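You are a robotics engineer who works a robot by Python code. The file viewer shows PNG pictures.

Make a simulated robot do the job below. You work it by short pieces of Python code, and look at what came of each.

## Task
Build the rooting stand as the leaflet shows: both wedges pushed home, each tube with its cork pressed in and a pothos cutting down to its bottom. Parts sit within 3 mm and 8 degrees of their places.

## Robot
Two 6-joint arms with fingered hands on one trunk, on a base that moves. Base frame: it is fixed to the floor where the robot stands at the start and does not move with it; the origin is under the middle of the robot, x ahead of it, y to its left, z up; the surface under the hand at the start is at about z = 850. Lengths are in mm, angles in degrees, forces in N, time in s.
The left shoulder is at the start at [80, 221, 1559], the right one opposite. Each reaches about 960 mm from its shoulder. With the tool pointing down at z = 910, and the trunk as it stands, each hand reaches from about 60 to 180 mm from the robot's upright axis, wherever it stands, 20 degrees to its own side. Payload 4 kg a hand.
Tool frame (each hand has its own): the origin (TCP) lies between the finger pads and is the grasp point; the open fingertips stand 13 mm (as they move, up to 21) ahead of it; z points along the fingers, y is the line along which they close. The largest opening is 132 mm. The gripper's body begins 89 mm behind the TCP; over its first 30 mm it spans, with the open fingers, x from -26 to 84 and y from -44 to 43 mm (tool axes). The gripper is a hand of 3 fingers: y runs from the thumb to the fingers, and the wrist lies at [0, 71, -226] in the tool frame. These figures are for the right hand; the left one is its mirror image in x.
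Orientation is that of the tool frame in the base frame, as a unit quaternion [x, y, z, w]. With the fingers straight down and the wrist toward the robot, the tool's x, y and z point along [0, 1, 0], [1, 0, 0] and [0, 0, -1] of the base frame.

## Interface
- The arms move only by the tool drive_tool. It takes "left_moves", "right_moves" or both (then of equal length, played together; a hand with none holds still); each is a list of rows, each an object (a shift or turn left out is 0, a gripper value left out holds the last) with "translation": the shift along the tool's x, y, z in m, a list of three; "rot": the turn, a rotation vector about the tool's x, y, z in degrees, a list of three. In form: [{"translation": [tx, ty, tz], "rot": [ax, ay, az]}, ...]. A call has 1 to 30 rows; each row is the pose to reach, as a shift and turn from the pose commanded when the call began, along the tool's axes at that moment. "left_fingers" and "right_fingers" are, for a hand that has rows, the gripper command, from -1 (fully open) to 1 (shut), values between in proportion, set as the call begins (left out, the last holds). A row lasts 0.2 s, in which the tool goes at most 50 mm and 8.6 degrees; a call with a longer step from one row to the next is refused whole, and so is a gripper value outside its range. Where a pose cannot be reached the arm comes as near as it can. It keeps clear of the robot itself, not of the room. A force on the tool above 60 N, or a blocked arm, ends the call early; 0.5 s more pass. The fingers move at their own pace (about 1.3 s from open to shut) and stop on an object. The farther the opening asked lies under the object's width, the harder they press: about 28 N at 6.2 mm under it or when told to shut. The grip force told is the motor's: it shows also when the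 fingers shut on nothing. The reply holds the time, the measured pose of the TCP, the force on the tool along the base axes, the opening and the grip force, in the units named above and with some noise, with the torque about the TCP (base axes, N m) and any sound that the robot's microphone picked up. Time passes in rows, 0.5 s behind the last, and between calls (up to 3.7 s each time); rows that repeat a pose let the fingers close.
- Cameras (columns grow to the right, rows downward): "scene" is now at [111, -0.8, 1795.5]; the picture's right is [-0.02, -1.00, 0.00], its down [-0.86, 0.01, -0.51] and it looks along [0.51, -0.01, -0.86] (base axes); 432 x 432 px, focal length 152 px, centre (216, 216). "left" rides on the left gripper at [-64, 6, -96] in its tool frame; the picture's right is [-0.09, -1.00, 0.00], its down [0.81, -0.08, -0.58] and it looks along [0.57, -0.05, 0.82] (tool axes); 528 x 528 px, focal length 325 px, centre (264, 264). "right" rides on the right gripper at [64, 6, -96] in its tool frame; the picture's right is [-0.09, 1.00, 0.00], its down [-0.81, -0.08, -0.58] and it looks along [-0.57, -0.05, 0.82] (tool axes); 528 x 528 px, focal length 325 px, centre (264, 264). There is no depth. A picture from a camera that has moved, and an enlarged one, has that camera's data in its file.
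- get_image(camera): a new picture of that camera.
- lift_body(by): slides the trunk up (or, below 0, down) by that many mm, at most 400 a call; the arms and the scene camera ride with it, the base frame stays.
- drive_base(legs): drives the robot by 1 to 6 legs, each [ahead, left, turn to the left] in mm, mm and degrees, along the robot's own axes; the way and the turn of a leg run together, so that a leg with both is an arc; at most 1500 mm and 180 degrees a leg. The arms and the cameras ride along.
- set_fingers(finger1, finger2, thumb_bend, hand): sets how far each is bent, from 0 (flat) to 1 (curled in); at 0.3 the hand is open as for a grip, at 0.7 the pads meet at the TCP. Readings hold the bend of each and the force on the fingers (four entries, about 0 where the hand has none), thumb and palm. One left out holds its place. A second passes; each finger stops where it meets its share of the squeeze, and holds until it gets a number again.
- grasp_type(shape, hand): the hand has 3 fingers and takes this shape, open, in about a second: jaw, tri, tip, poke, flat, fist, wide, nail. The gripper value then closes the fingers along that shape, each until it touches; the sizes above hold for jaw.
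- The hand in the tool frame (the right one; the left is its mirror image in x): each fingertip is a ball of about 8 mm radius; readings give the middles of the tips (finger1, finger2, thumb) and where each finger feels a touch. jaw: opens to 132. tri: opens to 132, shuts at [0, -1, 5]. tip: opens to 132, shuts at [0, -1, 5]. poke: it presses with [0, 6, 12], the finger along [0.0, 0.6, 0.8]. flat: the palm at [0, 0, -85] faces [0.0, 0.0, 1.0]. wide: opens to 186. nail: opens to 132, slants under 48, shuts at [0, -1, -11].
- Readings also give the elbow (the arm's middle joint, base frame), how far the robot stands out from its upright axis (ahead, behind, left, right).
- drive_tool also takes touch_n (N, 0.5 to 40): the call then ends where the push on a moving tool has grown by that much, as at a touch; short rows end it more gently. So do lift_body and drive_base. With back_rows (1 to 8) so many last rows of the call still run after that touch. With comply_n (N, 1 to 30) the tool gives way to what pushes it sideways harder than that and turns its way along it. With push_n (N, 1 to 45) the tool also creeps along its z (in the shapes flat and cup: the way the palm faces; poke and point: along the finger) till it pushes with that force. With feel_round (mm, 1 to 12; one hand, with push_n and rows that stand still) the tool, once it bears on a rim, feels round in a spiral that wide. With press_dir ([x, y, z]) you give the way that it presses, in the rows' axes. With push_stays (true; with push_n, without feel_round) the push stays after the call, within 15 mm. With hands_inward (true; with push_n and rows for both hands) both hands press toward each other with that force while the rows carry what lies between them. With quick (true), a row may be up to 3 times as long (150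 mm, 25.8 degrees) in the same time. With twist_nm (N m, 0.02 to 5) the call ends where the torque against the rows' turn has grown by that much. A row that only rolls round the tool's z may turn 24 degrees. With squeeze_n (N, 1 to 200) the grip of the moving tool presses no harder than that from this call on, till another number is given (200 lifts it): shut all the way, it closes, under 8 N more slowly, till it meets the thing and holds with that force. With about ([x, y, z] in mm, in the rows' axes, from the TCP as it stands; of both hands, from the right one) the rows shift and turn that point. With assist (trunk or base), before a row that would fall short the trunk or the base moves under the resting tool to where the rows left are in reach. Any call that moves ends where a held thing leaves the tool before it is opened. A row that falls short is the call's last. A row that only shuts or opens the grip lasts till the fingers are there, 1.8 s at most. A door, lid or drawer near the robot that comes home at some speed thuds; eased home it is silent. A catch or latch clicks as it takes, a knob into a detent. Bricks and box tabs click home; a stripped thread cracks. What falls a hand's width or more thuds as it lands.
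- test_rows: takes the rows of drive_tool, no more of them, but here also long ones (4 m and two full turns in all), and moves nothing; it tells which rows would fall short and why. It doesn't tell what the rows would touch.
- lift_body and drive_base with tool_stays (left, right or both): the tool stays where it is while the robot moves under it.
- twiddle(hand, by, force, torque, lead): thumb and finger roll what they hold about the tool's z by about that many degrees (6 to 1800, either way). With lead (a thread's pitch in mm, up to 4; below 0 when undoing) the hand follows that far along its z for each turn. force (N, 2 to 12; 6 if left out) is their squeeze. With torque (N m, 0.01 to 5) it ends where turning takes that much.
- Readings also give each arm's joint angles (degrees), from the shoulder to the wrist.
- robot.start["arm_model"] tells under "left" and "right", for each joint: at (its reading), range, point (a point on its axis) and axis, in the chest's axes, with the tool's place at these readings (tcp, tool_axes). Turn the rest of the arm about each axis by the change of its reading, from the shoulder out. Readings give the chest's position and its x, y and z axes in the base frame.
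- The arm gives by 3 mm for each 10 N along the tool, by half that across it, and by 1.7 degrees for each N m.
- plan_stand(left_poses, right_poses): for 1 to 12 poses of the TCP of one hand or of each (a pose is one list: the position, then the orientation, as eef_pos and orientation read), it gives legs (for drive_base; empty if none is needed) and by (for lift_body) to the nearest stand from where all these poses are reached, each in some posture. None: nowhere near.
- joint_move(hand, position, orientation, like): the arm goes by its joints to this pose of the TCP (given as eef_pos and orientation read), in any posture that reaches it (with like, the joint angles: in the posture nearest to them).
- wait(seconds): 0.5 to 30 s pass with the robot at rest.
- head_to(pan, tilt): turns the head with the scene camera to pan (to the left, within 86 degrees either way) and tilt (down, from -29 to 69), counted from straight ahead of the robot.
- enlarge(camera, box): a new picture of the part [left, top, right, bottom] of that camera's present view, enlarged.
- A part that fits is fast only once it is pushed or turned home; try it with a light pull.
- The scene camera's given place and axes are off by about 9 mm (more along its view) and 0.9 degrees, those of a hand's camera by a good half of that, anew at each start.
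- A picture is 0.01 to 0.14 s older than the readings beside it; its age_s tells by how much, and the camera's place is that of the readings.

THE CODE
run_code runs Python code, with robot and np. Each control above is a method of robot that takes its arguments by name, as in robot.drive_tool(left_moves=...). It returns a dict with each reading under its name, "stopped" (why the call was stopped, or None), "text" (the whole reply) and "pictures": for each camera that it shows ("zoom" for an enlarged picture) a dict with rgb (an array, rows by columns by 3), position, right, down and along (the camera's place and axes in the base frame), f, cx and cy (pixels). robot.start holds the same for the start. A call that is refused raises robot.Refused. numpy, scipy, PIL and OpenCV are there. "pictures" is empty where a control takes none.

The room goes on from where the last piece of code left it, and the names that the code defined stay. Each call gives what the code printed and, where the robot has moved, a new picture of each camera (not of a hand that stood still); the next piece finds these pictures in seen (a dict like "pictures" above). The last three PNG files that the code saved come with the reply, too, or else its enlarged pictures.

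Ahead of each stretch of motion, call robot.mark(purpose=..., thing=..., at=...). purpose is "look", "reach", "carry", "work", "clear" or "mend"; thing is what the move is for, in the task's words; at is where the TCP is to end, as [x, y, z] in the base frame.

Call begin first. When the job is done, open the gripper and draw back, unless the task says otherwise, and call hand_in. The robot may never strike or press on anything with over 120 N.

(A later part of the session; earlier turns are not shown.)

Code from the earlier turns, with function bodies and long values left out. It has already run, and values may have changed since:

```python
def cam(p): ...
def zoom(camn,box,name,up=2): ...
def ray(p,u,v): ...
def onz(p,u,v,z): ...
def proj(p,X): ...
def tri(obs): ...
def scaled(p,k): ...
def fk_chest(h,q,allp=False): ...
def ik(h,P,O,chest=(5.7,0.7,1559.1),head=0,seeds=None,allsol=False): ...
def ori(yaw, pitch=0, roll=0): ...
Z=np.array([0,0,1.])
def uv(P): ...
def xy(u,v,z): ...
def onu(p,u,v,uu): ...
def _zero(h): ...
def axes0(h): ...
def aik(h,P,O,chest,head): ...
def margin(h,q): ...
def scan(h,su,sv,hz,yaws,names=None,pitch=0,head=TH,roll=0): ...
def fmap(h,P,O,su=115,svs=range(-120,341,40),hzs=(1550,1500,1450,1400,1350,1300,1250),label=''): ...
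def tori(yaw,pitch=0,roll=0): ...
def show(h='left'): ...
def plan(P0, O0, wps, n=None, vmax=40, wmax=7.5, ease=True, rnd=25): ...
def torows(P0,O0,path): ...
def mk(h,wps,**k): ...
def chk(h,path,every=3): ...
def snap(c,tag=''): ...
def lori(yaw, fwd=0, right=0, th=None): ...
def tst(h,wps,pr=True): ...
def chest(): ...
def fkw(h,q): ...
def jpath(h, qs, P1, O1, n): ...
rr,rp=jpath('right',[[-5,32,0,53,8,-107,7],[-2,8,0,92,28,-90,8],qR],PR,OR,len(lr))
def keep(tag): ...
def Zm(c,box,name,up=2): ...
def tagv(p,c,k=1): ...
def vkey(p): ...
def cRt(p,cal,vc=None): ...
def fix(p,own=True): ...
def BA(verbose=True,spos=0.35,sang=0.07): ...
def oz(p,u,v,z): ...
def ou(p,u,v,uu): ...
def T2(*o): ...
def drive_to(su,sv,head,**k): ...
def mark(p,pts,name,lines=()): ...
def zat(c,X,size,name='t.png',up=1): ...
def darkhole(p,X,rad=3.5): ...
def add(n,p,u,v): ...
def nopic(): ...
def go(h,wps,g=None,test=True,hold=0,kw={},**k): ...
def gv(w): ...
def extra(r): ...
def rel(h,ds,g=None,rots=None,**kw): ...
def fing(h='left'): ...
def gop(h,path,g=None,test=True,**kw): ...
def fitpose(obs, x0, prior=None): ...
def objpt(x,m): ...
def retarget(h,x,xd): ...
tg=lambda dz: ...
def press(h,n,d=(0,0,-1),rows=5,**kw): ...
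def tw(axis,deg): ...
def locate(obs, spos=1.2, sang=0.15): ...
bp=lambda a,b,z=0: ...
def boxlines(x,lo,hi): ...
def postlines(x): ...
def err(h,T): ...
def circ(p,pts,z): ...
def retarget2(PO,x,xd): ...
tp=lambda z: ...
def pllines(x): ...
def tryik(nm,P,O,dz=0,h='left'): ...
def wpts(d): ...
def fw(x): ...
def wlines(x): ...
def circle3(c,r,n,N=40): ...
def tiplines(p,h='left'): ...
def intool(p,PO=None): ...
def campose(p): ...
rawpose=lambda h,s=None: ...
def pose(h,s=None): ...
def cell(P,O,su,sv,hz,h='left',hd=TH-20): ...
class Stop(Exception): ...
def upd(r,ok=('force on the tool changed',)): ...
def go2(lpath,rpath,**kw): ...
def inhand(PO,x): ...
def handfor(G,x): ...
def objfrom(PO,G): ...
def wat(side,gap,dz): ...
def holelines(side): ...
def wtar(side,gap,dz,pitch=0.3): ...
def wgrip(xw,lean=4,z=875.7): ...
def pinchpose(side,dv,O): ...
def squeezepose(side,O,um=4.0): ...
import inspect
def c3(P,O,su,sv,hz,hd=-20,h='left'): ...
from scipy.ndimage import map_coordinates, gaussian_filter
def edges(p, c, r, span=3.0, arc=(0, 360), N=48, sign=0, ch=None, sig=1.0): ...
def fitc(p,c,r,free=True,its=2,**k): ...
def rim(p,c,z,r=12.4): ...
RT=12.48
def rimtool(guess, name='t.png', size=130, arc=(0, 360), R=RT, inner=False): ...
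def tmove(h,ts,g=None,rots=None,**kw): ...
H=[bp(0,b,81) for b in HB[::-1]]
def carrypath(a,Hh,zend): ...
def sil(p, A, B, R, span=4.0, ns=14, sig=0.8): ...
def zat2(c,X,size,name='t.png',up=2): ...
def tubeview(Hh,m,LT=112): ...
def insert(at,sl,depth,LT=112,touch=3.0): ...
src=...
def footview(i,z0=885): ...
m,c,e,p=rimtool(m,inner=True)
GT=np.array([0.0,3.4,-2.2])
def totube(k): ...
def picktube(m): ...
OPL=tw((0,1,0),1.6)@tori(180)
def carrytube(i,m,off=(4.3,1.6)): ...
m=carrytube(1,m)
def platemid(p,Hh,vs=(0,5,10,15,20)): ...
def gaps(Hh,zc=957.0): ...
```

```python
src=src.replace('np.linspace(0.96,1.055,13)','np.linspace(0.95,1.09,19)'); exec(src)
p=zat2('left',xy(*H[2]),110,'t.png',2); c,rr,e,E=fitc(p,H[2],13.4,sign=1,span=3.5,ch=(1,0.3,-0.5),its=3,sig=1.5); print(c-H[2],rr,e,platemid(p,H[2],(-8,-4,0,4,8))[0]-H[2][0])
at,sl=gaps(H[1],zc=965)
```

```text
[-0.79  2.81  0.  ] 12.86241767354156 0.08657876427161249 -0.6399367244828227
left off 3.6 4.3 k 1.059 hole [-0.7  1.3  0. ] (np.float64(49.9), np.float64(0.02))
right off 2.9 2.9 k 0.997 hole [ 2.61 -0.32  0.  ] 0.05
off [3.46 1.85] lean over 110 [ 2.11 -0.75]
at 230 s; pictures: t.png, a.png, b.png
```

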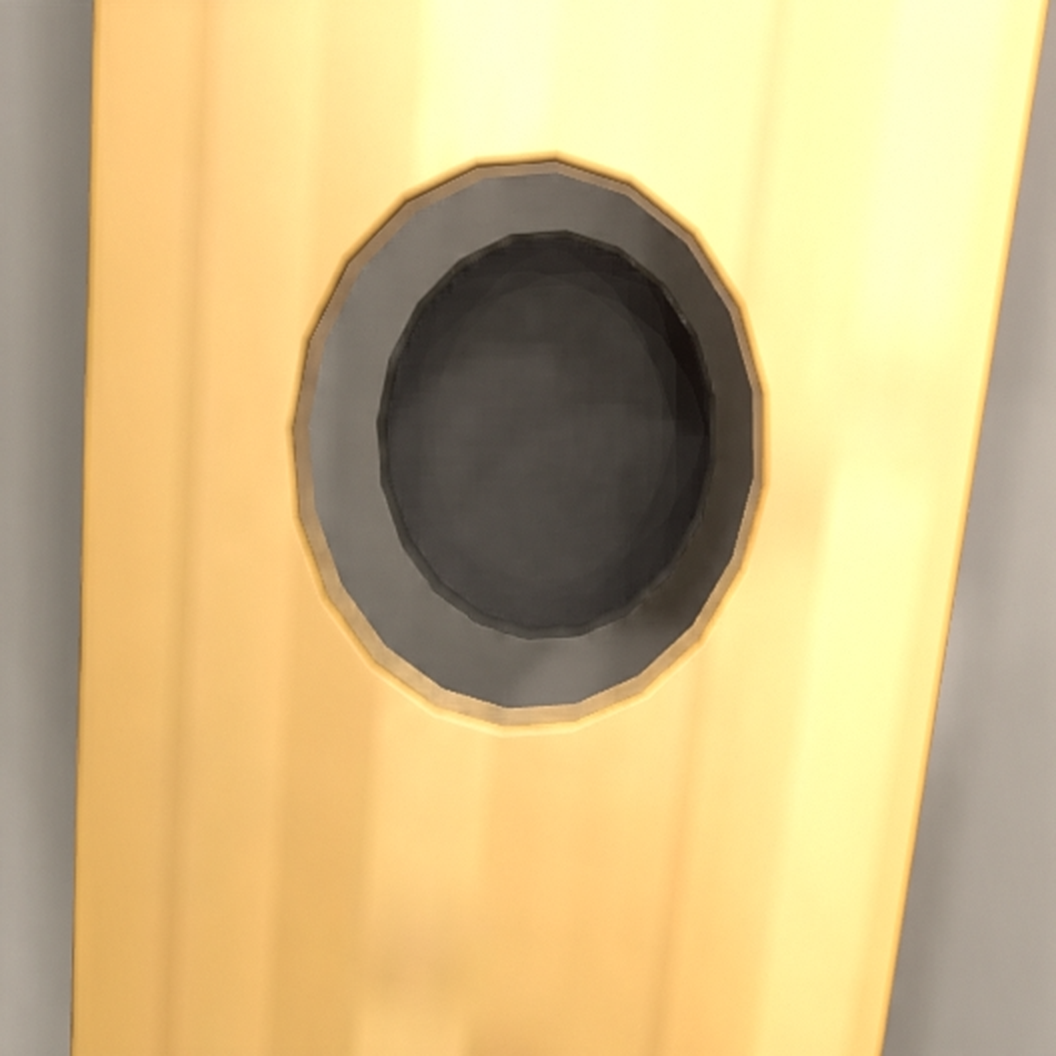

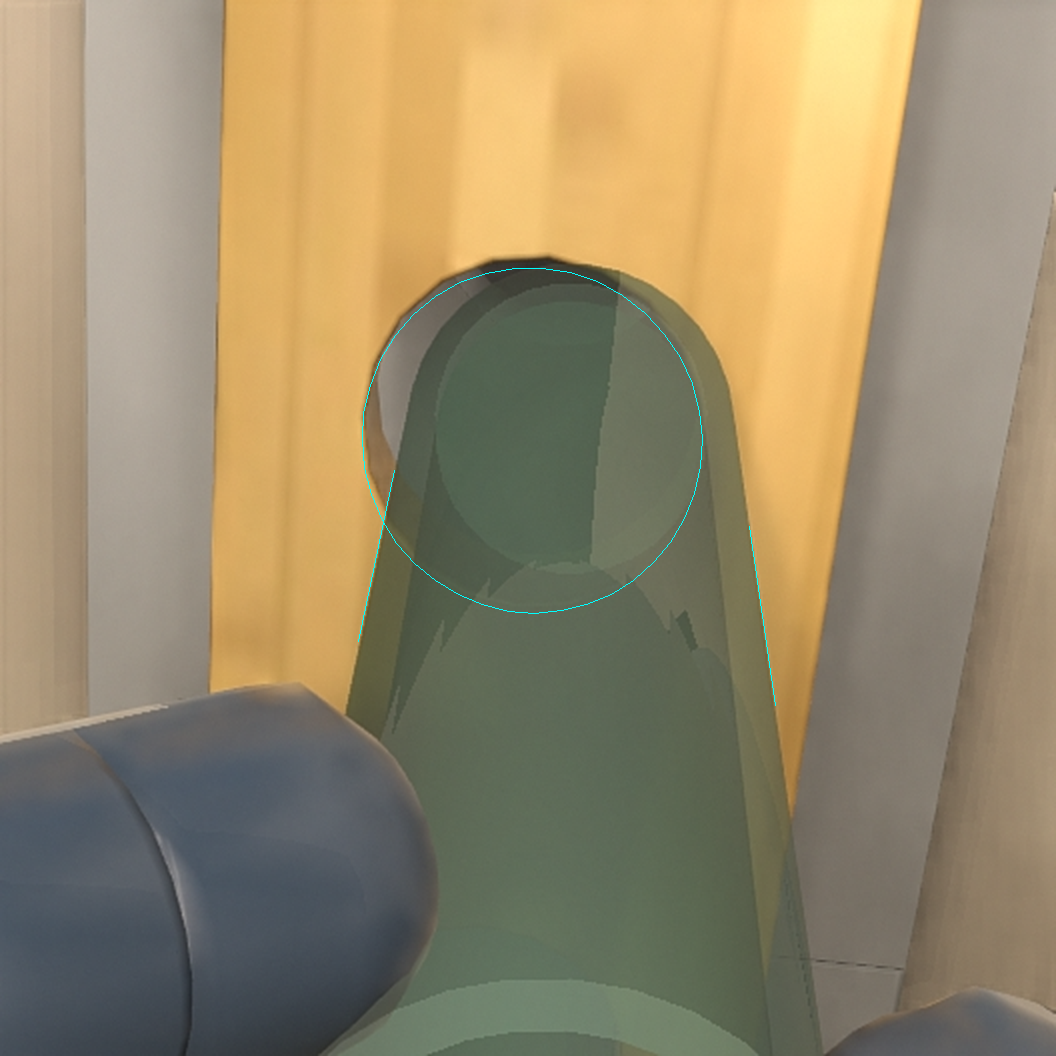

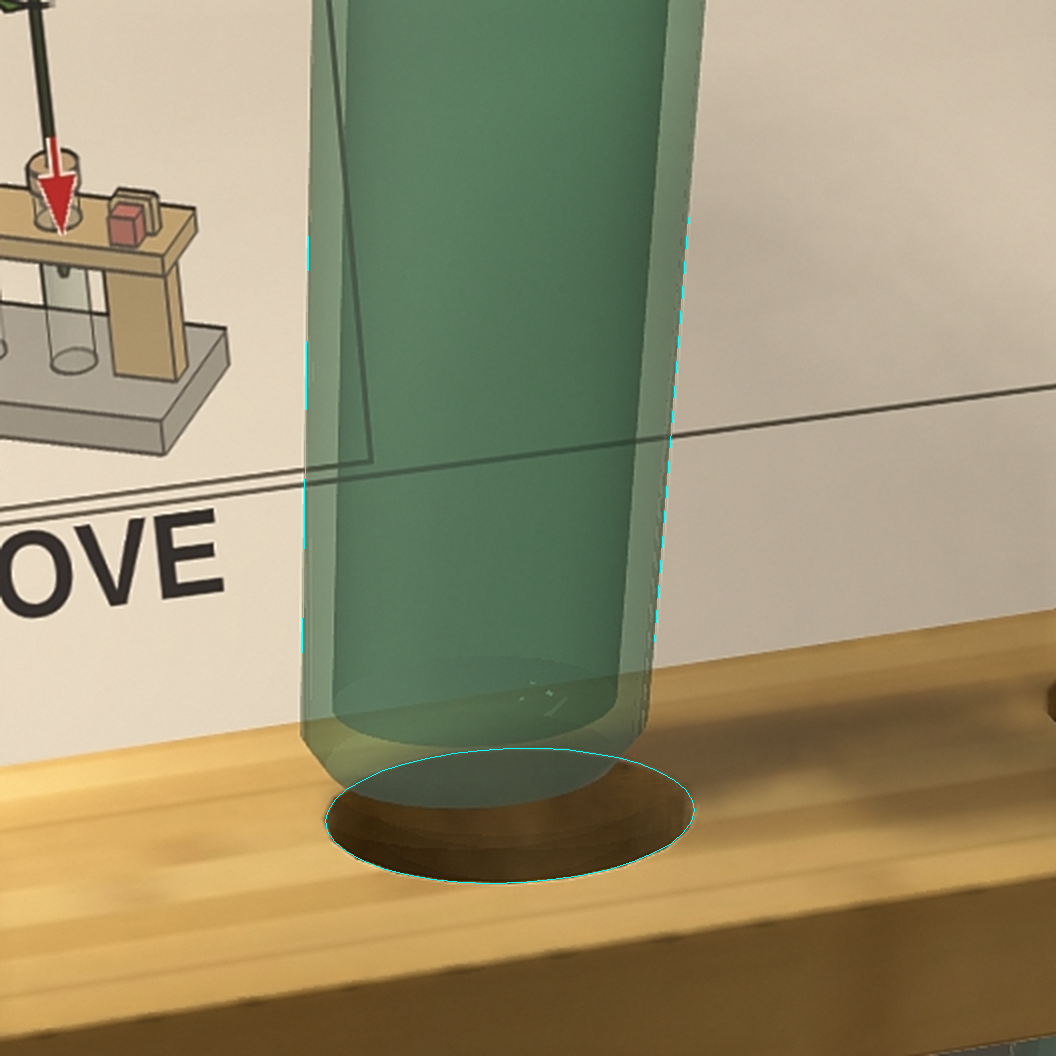

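```python
LEAN=np.array([0.0,0.9])/110
def trim(at,sl,dz,lean=True,L=112):
    ds=(sl-LEAN) if lean else np.zeros(2)
    d=np.r_[-at-ds*L,0]; rot=np.degrees([ds[1],-ds[0],0])
    zs=[dz*0.15,dz] if np.hypot(*at)>2 else [dz]
    return rel('left',[d+[0,0,z] for z in zs],rots=[rot]*len(zs))
def junction(Hh,at,name='c.png'):
    # height of the tube's floor over the plate, from the watching camera
    p=zat2('right',xy(Hh[0],Hh[1],Hh[2]+3),50,name,2); return p
trim(at,sl,-3.5)
at,sl=gaps(H[1],zc=960)
```

```text
t=231.3 stop=None left uvz=[ 571.53 -254.93 1067.  ] F=[-0.78 -0.2  -0.4 ] M=[0.05 0.04 0.  ] gap=20.2 grip=15.7 q=[-41.7, 33.7, 0.0, 85.5, -33.8, -96.1, -128.8] z=[-0.01 -0.01 -1.  ] y=[-1.    0.    0.01]
left off -0.9 -0.9 k 1.028 hole [-1.04  1.3   0.  ] (np.float64(50.2), np.float64(0.05))
right off 0.1 0.3 k 1.012 hole [ 2.58 -0.25  0.  ] 0.04
off [-0.94  0.38] lean over 110 [-0.08  0.93]
at 231 s; pictures: scene, left, a.png, b.png
```

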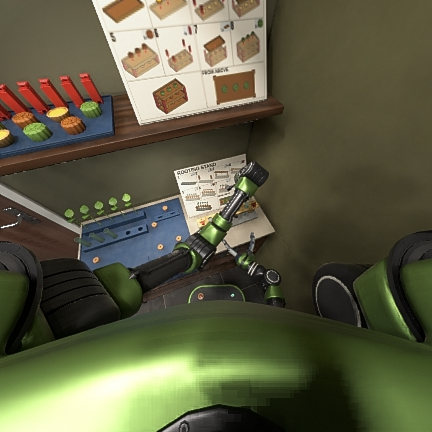

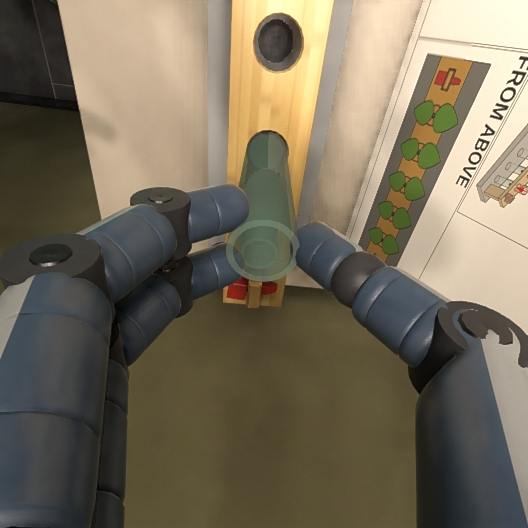

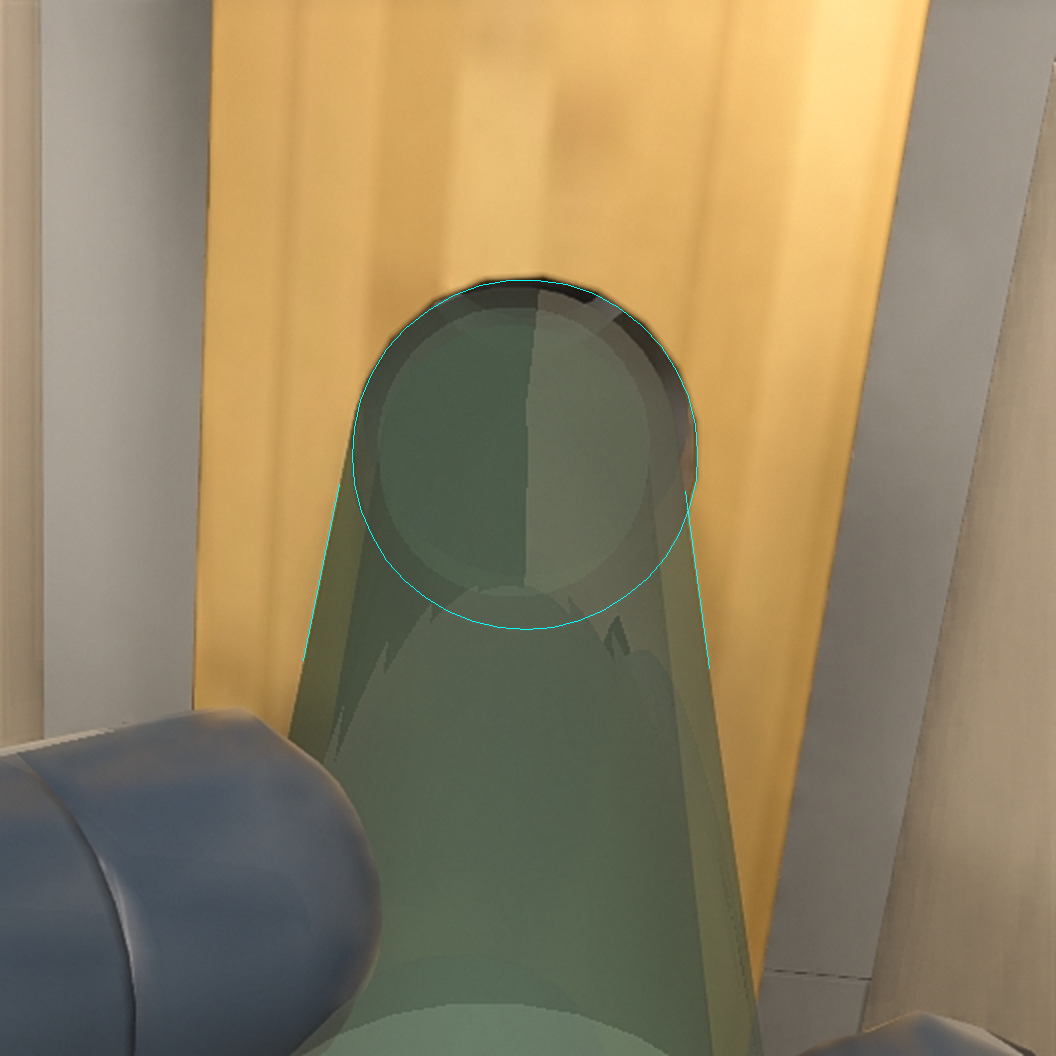

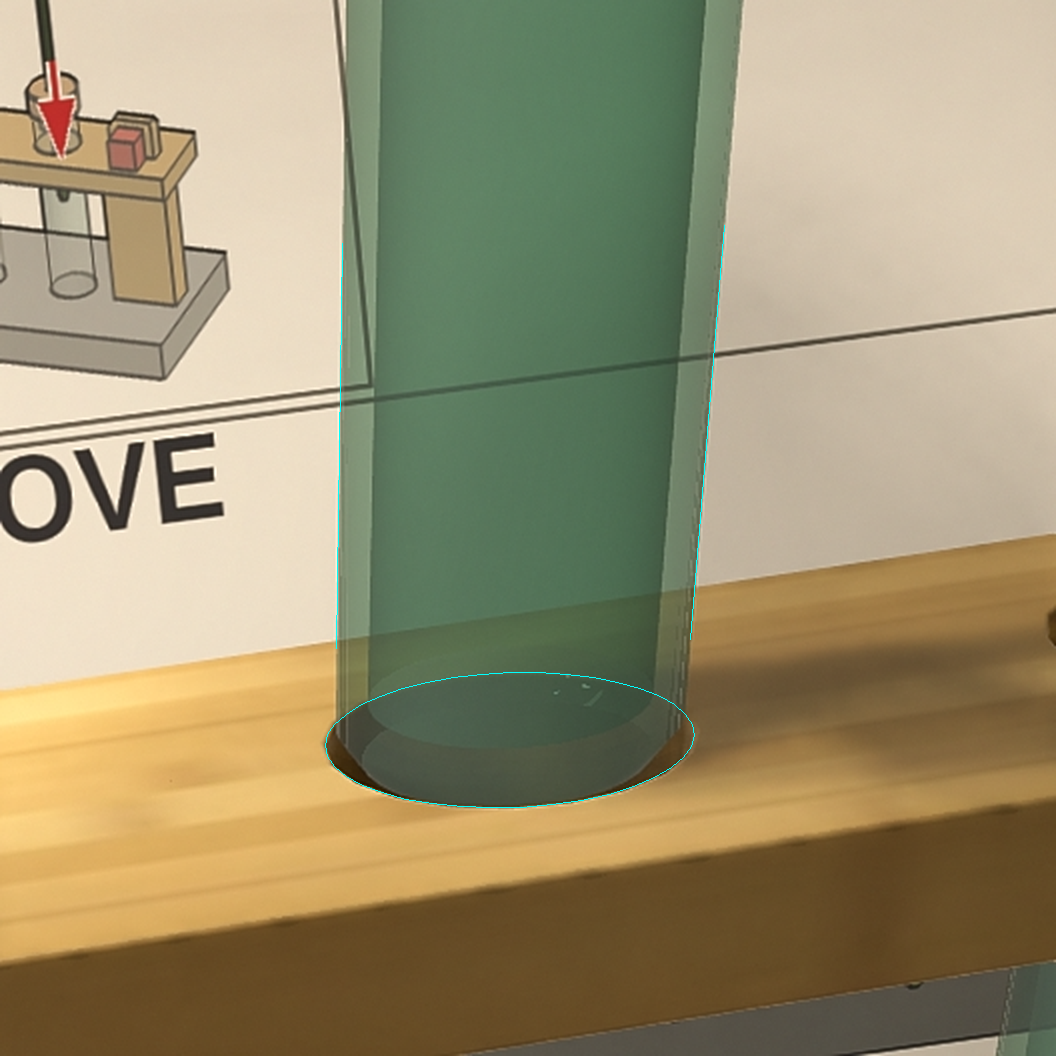

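```python
def down(depth,shift=(0,0),touch=3.5):
    zs=list(np.arange(-4,-depth,-5.0))+[-depth]
    return rel('left',[(shift[0],shift[1],z) for z in zs],touch_n=touch)
trim(at,sl,-1.6,lean=False)
at,sl=gaps(H[1],zc=958)
if np.hypot(*at)<0.6:
    down(79,-at*0.6); fing()
    m,c,e,p=rimtool(m,inner=True); print('held',m,e)
    n,off=footview(1,z0=882); pr=zat2('right',xy(H[1][0],H[1][1],874),50,'c.png',2)
```

```text
t=232.0 stop=None left uvz=[ 572.82 -255.62 1064.36] F=[-0.97  0.48 -0.9 ] M=[ 0.02  0.   -0.01] gap=20.2 grip=15.9 q=[-41.7, 33.8, 0.0, 85.0, -33.8, -95.8, -128.6] z=[-0.01 -0.01 -1.  ] y=[-1.    0.    0.01]
left off -0.3 -0.4 k 1.012 hole [-0.38  1.3   0.  ] (np.float64(50.0), np.float64(0.03))
right off -0.7 -0.5 k 1.004 hole [ 2.68 -0.28  0.  ] 0.05
off [-0.23 -0.7 ] lean over 110 [-0.39  1.03]
at 232 s; pictures: scene, a.png, b.png
```

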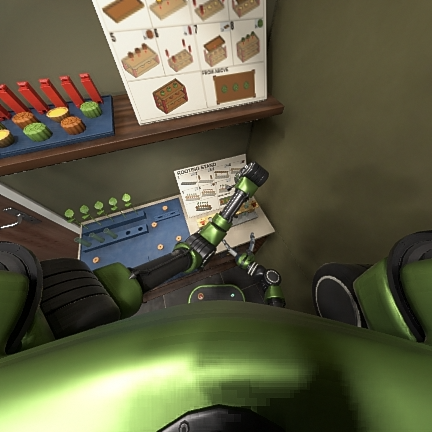

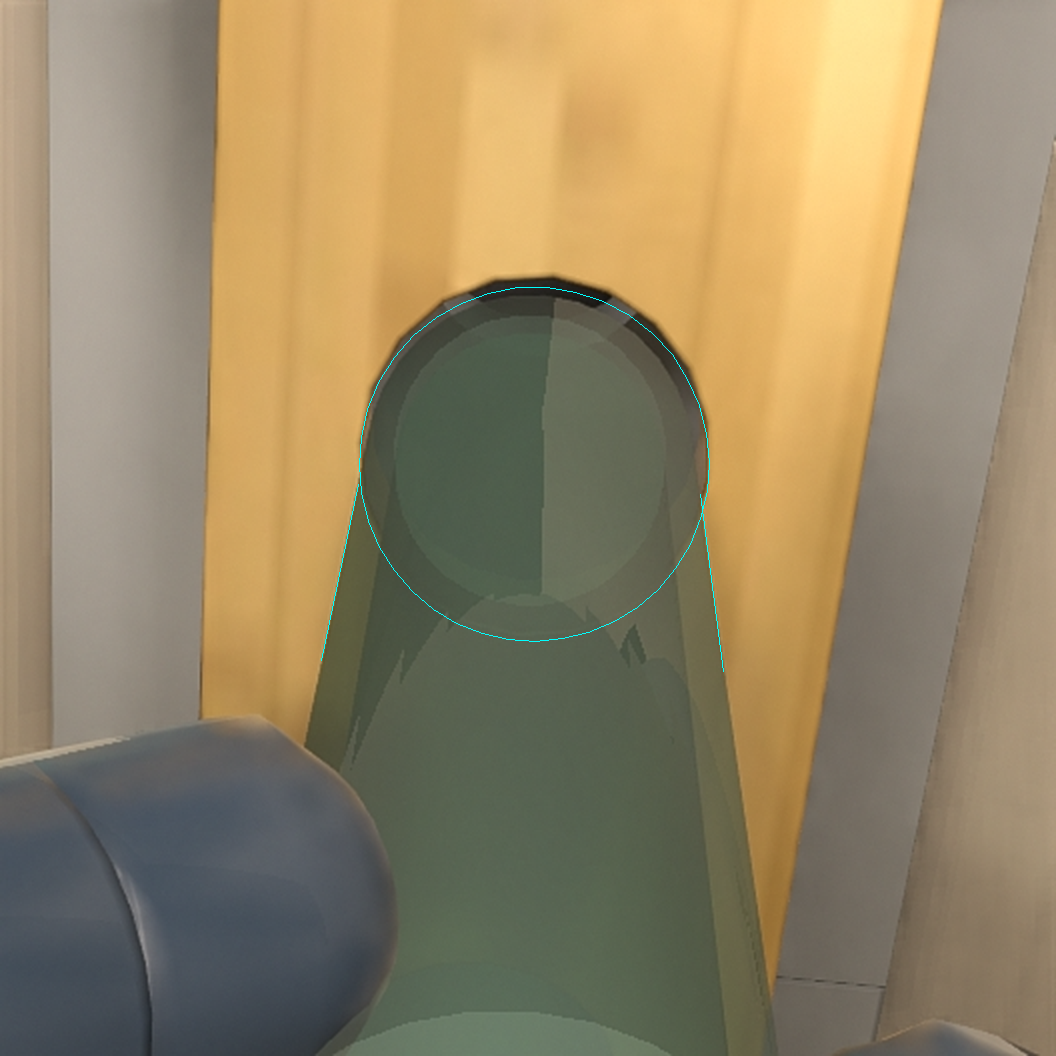

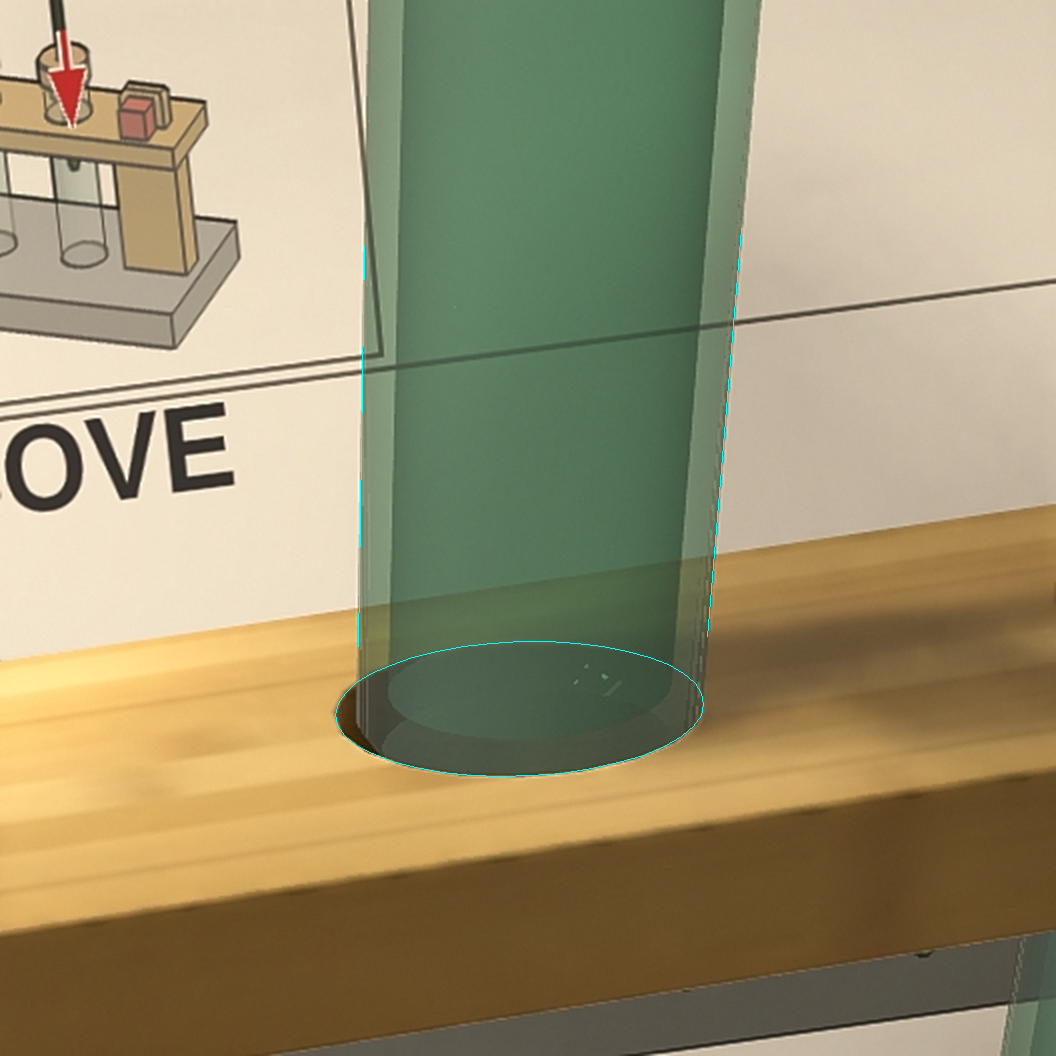

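```python
def down(depth,shift=(0,0),touch=3.5,rot=(0,0,0)):
    zs=[0]+list(np.arange(-3,-depth,-5.0))+[-depth]
    return rel('left',[(shift[0],shift[1],z) for z in zs],rots=[rot]*len(zs),touch_n=touch)
down(78,-at); fing()
m,c,e,p=rimtool(m,inner=True); print('held',m,e)
n,off=footview(1,z0=882); pr=zat2('right',xy(H[1][0],H[1][1],874),50,'c.png',2)
```

```text
t=235.8 stop=None left uvz=[ 571.46 -255.4   985.87] F=[ 0.25 -0.37 -1.2 ] M=[ 0.01  0.01 -0.02] gap=20.0 grip=16.3 q=[-41.8, 30.0, 0.0, 77.9, -33.7, -86.7, -122.4] z=[-0.01 -0.01 -1.  ] y=[-1.    0.    0.01]
[[-12.0, 14.5, 3.9], [11.5, 15.4, 3.2], [-0.3, -15.9, 2.9]] [6.1, 9.8, 0.1, 0.0, 13.4, 0.1] {'left_touch': [[-6.7, 12.1, 3.8], [7.3, 11.5, 3.3], [1.7, -11.1, 2.7]]}
held [ 0.26  2.57 -2.81] 0.03
base hole [ 0.35 -0.19  0.  ] 0.04 n [ 0.34  0.94 -0.  ] foot off -0.07 at plate 0.71 k 1.004
plate hole off base hole 0.42
left: plate hole [-1.2   1.83  0.  ] 0.04 rim [-2.12  3.13 35.25] [ 0.26  2.57 -2.8 ]
at 236 s; pictures: scene, left, t.png, a.png, c.png
```

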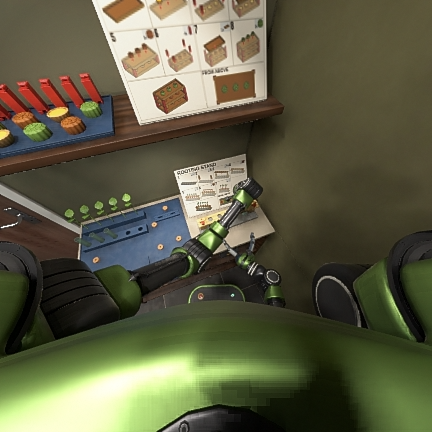

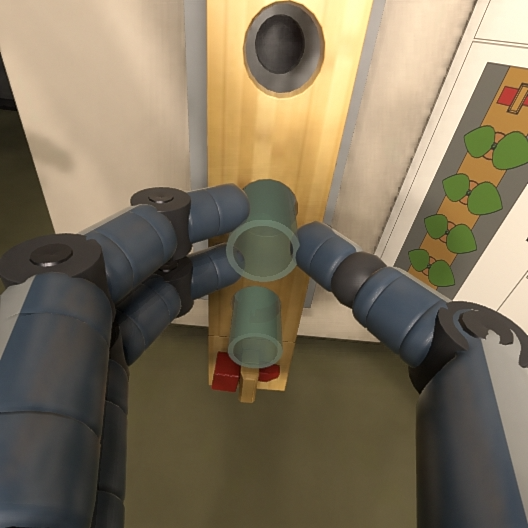

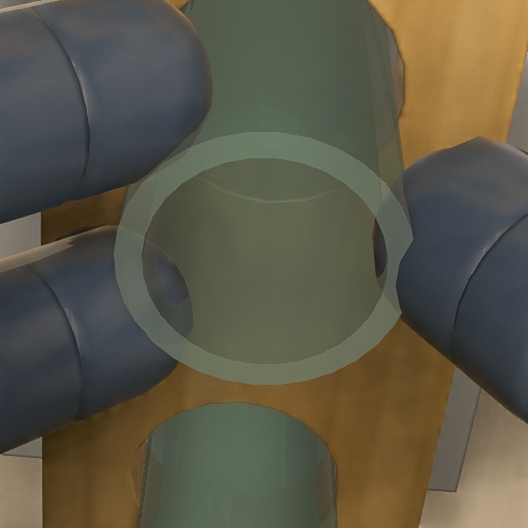

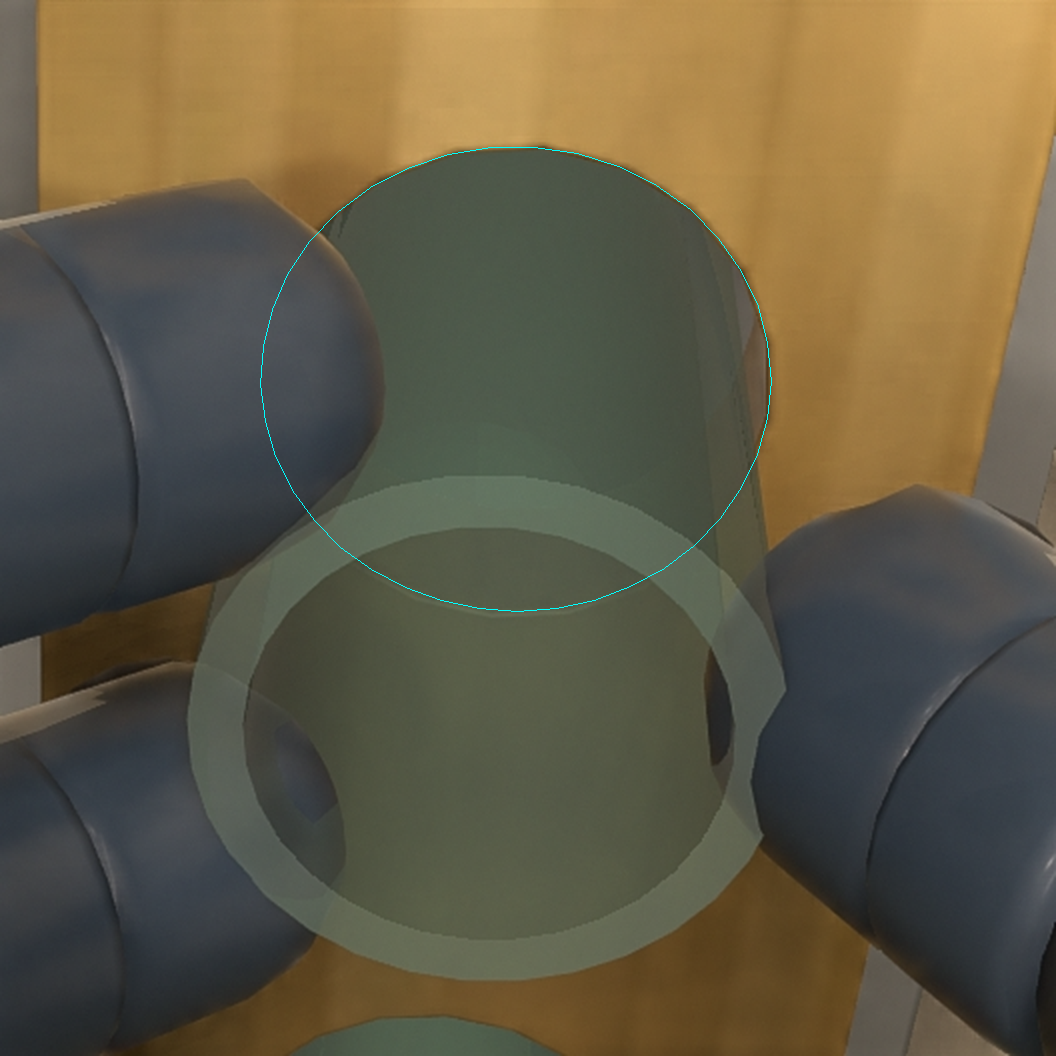

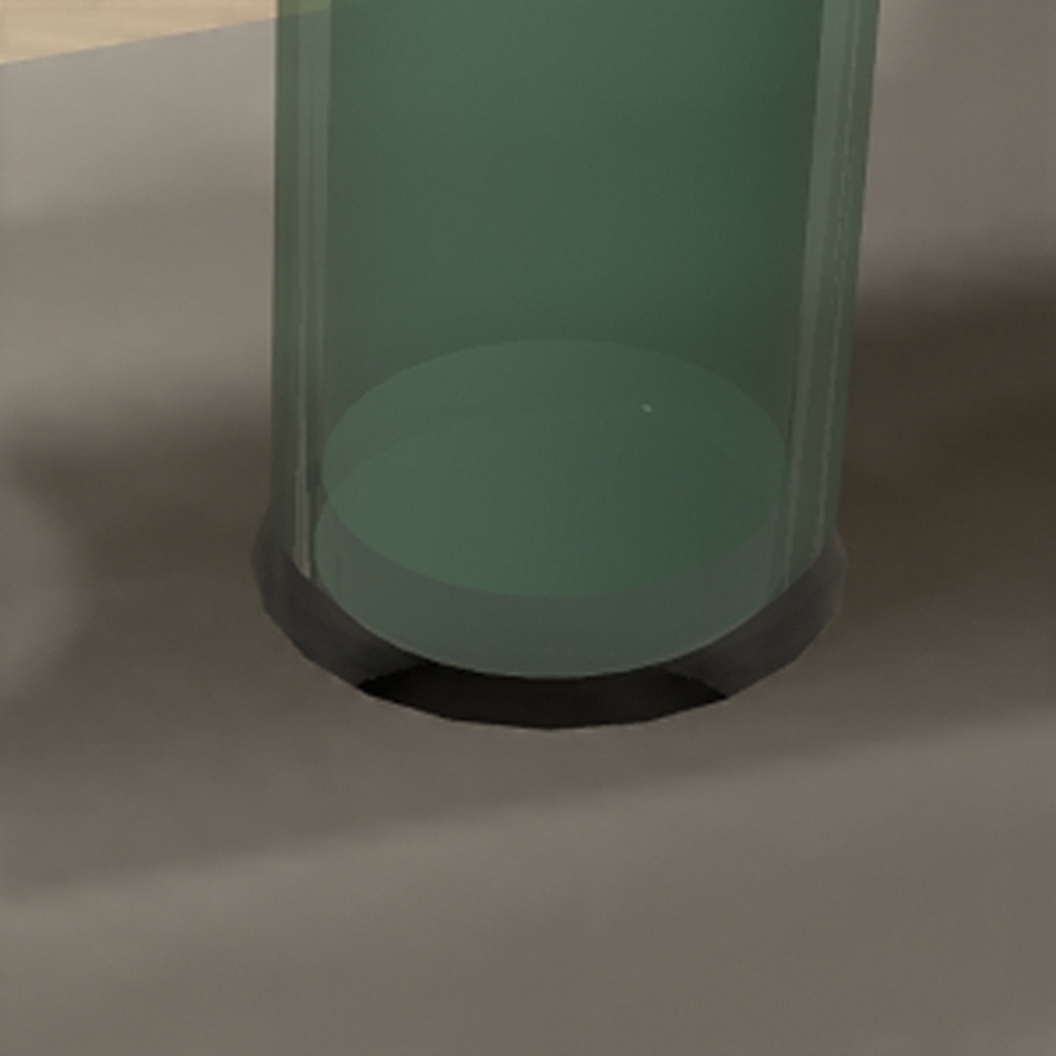

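```python
def platez(Hh,vs=(22,26,30,34)):
    p=zat2('left',xy(Hh[0],Hh[1]+28,Hh[2]),200,'t.png',1); um,wd,sp=platemid(p,Hh,vs); cam=uv(fix(p)['position'])
    k=50.0/wd; return cam[2]+(Hh[2]-cam[2])*k, cam[0]+(um-cam[0])*k
P0,O0=pose('left')
zp,um=platez(H[1]); print(zp,um)
m1,c1,e1,_=rimtool(O0.T@(xy(H[0][0]-1,H[0][1]+1,985)-P0),inner=True,size=100); print('tube1',c1,e1,c1[2]-zp)
m,c,e,_=rimtool(m,inner=True); print('held',c,c[2]-zp)
def floorfit(i,zj):
    Hh=H[i]; Hb=np.r_[Hh[:2],872.45]
    p=zat2('right',xy(Hh[0],Hh[1],875),56,'c.png',2)
    q=fix(p); cam=uv(q['position']); az=np.degrees(np.arctan2(*(cam[:2]-Hb[:2])[::-1]))
    cb,rr,e,E=fitc(p,Hb,13.3,free=False,sign=1,span=2.0,arc=(az-85,az+85),its=3,sig=2,N=60)
    cf,rf,ef,E=fitc(p,np.r_[cb[:2],872.45+zj],10.16,free=False,sign=-1,span=2.2,its=3,sig=2.5,N=72,ch=(-0.5,1,0))
    mark(p,[],'c.png',[circle3(xy(*cb),13.3,Z),circle3(xy(*cf),10.16,Z)])
    print('floor off the base hole',(cf-cb).round(2),round(e,2),round(ef,2)); return (cf-cb)[:2]
ft=floorfit(1,c[2]-c1[2])
```

```text
953.1109138262373 569.9493699191643
tube1 [ 571.24 -302.56  992.76] 0.27 39.65263468978185
held [ 568.92 -255.62  988.71] 35.59454754565479
floor off the base hole [-0.18  0.3  -4.06] 0.07 0.93
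at 236 s; pictures: t.png, c.png
```

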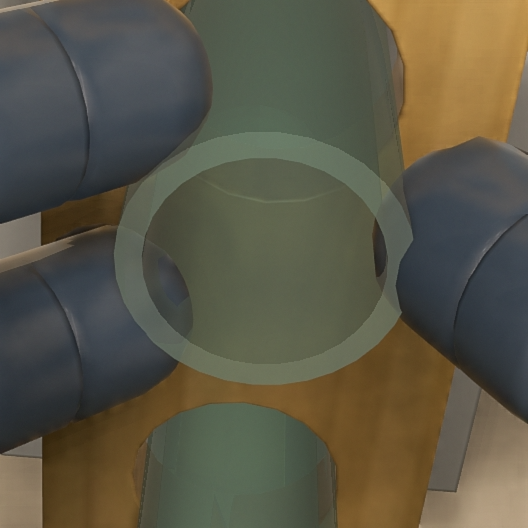

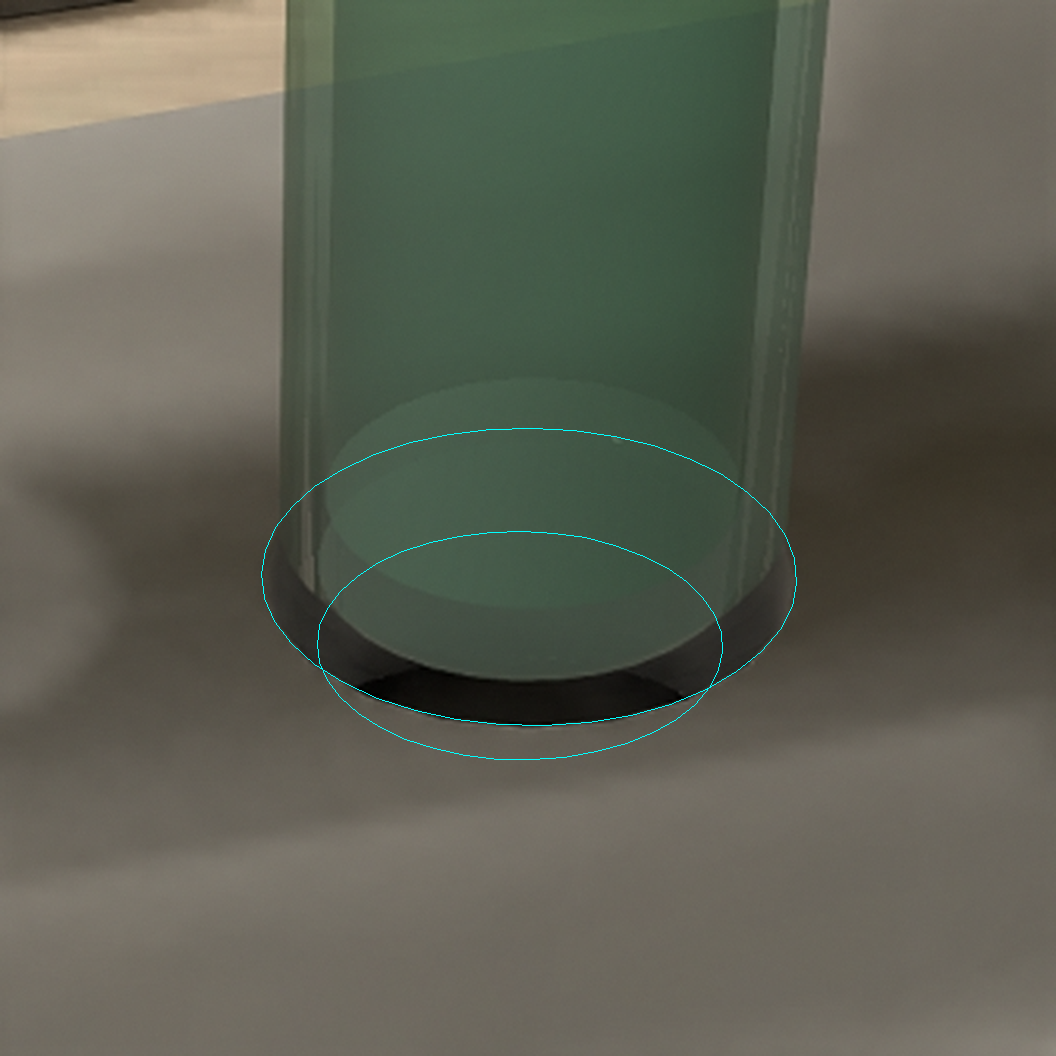

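```python
pr=zat2('right',xy(H[0][0],H[0][1],970),80,'b.png',2)
c2,rr,e,E=fitc(pr,H[0],13.4,free=False,sign=1,span=3,arc=(55,245),ch=(1,0.3,-0.5),its=3,sig=1.5,N=60); print(c2-H[0],e)
mark(pr,[],'b.png',[circle3(xy(*c2),13.4,Z),circle3(xy(c2[0],c2[1]-1.2,985),RT,Z)])
pl=zat2('left',xy(H[0][0]-1,H[0][1]+1,985),80,'a.png',2)
```

```text
[ 1.57 -0.72  0.  ] 0.05566914001223111
at 236 s; pictures: b.png, a.png
```

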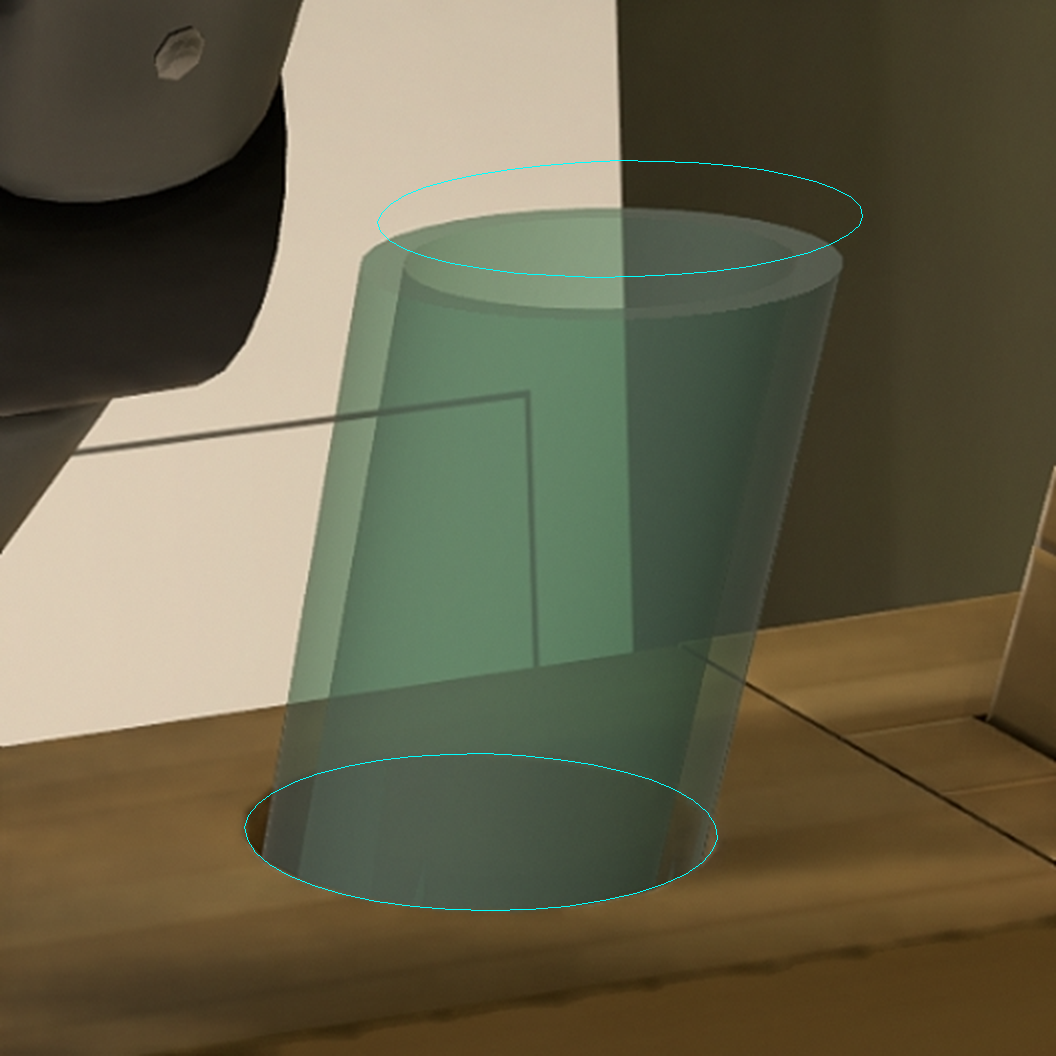

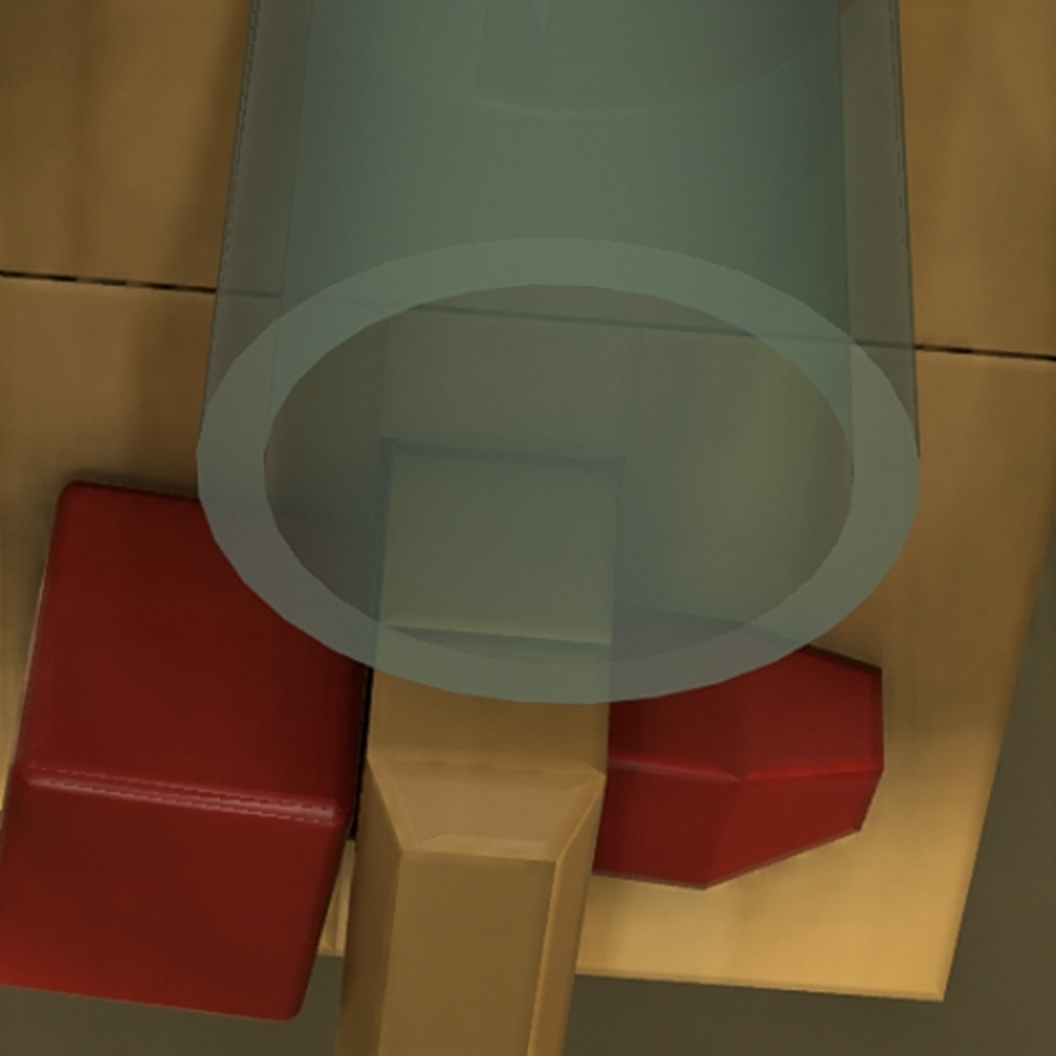

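```python
c1,r1,e1,E=fitc(pl,(571,-314,983),RT,sign=-1,span=1.4,ch=(-0.6,0.3,1),its=3,sig=2); 
pts=[(197,460),(230,362),(330,285),(440,247),(560,238),(700,260),(820,322),(900,410),(920,480),(895,565),(800,645),(690,687),(560,702),(430,685),(310,635),(230,560)]
cc,rr=circ(pl,pts,983); c1,r1,e1,E=fitc(pl,np.r_[cc,983],rr,sign=-1,span=1.0,ch=(-0.6,0.3,1),its=3,sig=2)
cam=uv(fix(pl)['position']); print(cc,rr,c1,r1,e1); c1=cam+(c1-cam)*RT/r1; print(c1,c1[2]-zp)
ft=floorfit(1,c[2]-c1[2])
```

```text
[ 570.88 -313.54] 12.290845096393454 [ 570.92 -313.57  983.  ] 12.343018518258289 0.08541726424851603
[ 570.99 -314.88  981.93] 28.821604926703344
code120:12: RuntimeWarning: invalid value encountered in scalar divide
  w=np.maximum(d-0.6*d[i],0)*(np.abs(np.arange(61)-i)<9); s=(w@rs)/w.sum(); k=(w@px)/w.sum()
code120:12: RuntimeWarning: invalid value encountered in divide
  w=np.maximum(d-0.6*d[i],0)*(np.abs(np.arange(61)-i)<9); s=(w@rs)/w.sum(); k=(w@px)/w.sum()
Traceback (most recent call last):
  File "code165", line 5, in <module>
    ft=floorfit(1,c[2]-c1[2])
  File "code163", line 13, in floorfit
    cf,rf,ef,E=fitc(p,np.r_[cb[:2],872.45+zj],10.16,free=False,sign=-1,span=2.2,its=3,sig=2.5,N=72,ch=(-0.5,1,0))
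               ~~~~^^^^^^^^^^^^^^^^^^^^^^^^^^^^^^^^^^^^^^^^^^^^^^^^^^^^^^^^^^^^^^^^^^^^^^^^^^^^^^^^^^^^^^^^^^^^^^
  File "code120", line 20, in fitc
    s=least_squares(f,[c[0],c[1],rr],loss='cauchy',f_scale=0.25); c[:2]=s.x[:2]; rr=s.x[2] if free else r
ValueError: Residuals are not finite in the initial point.
at 236 s; pictures: c.png
```

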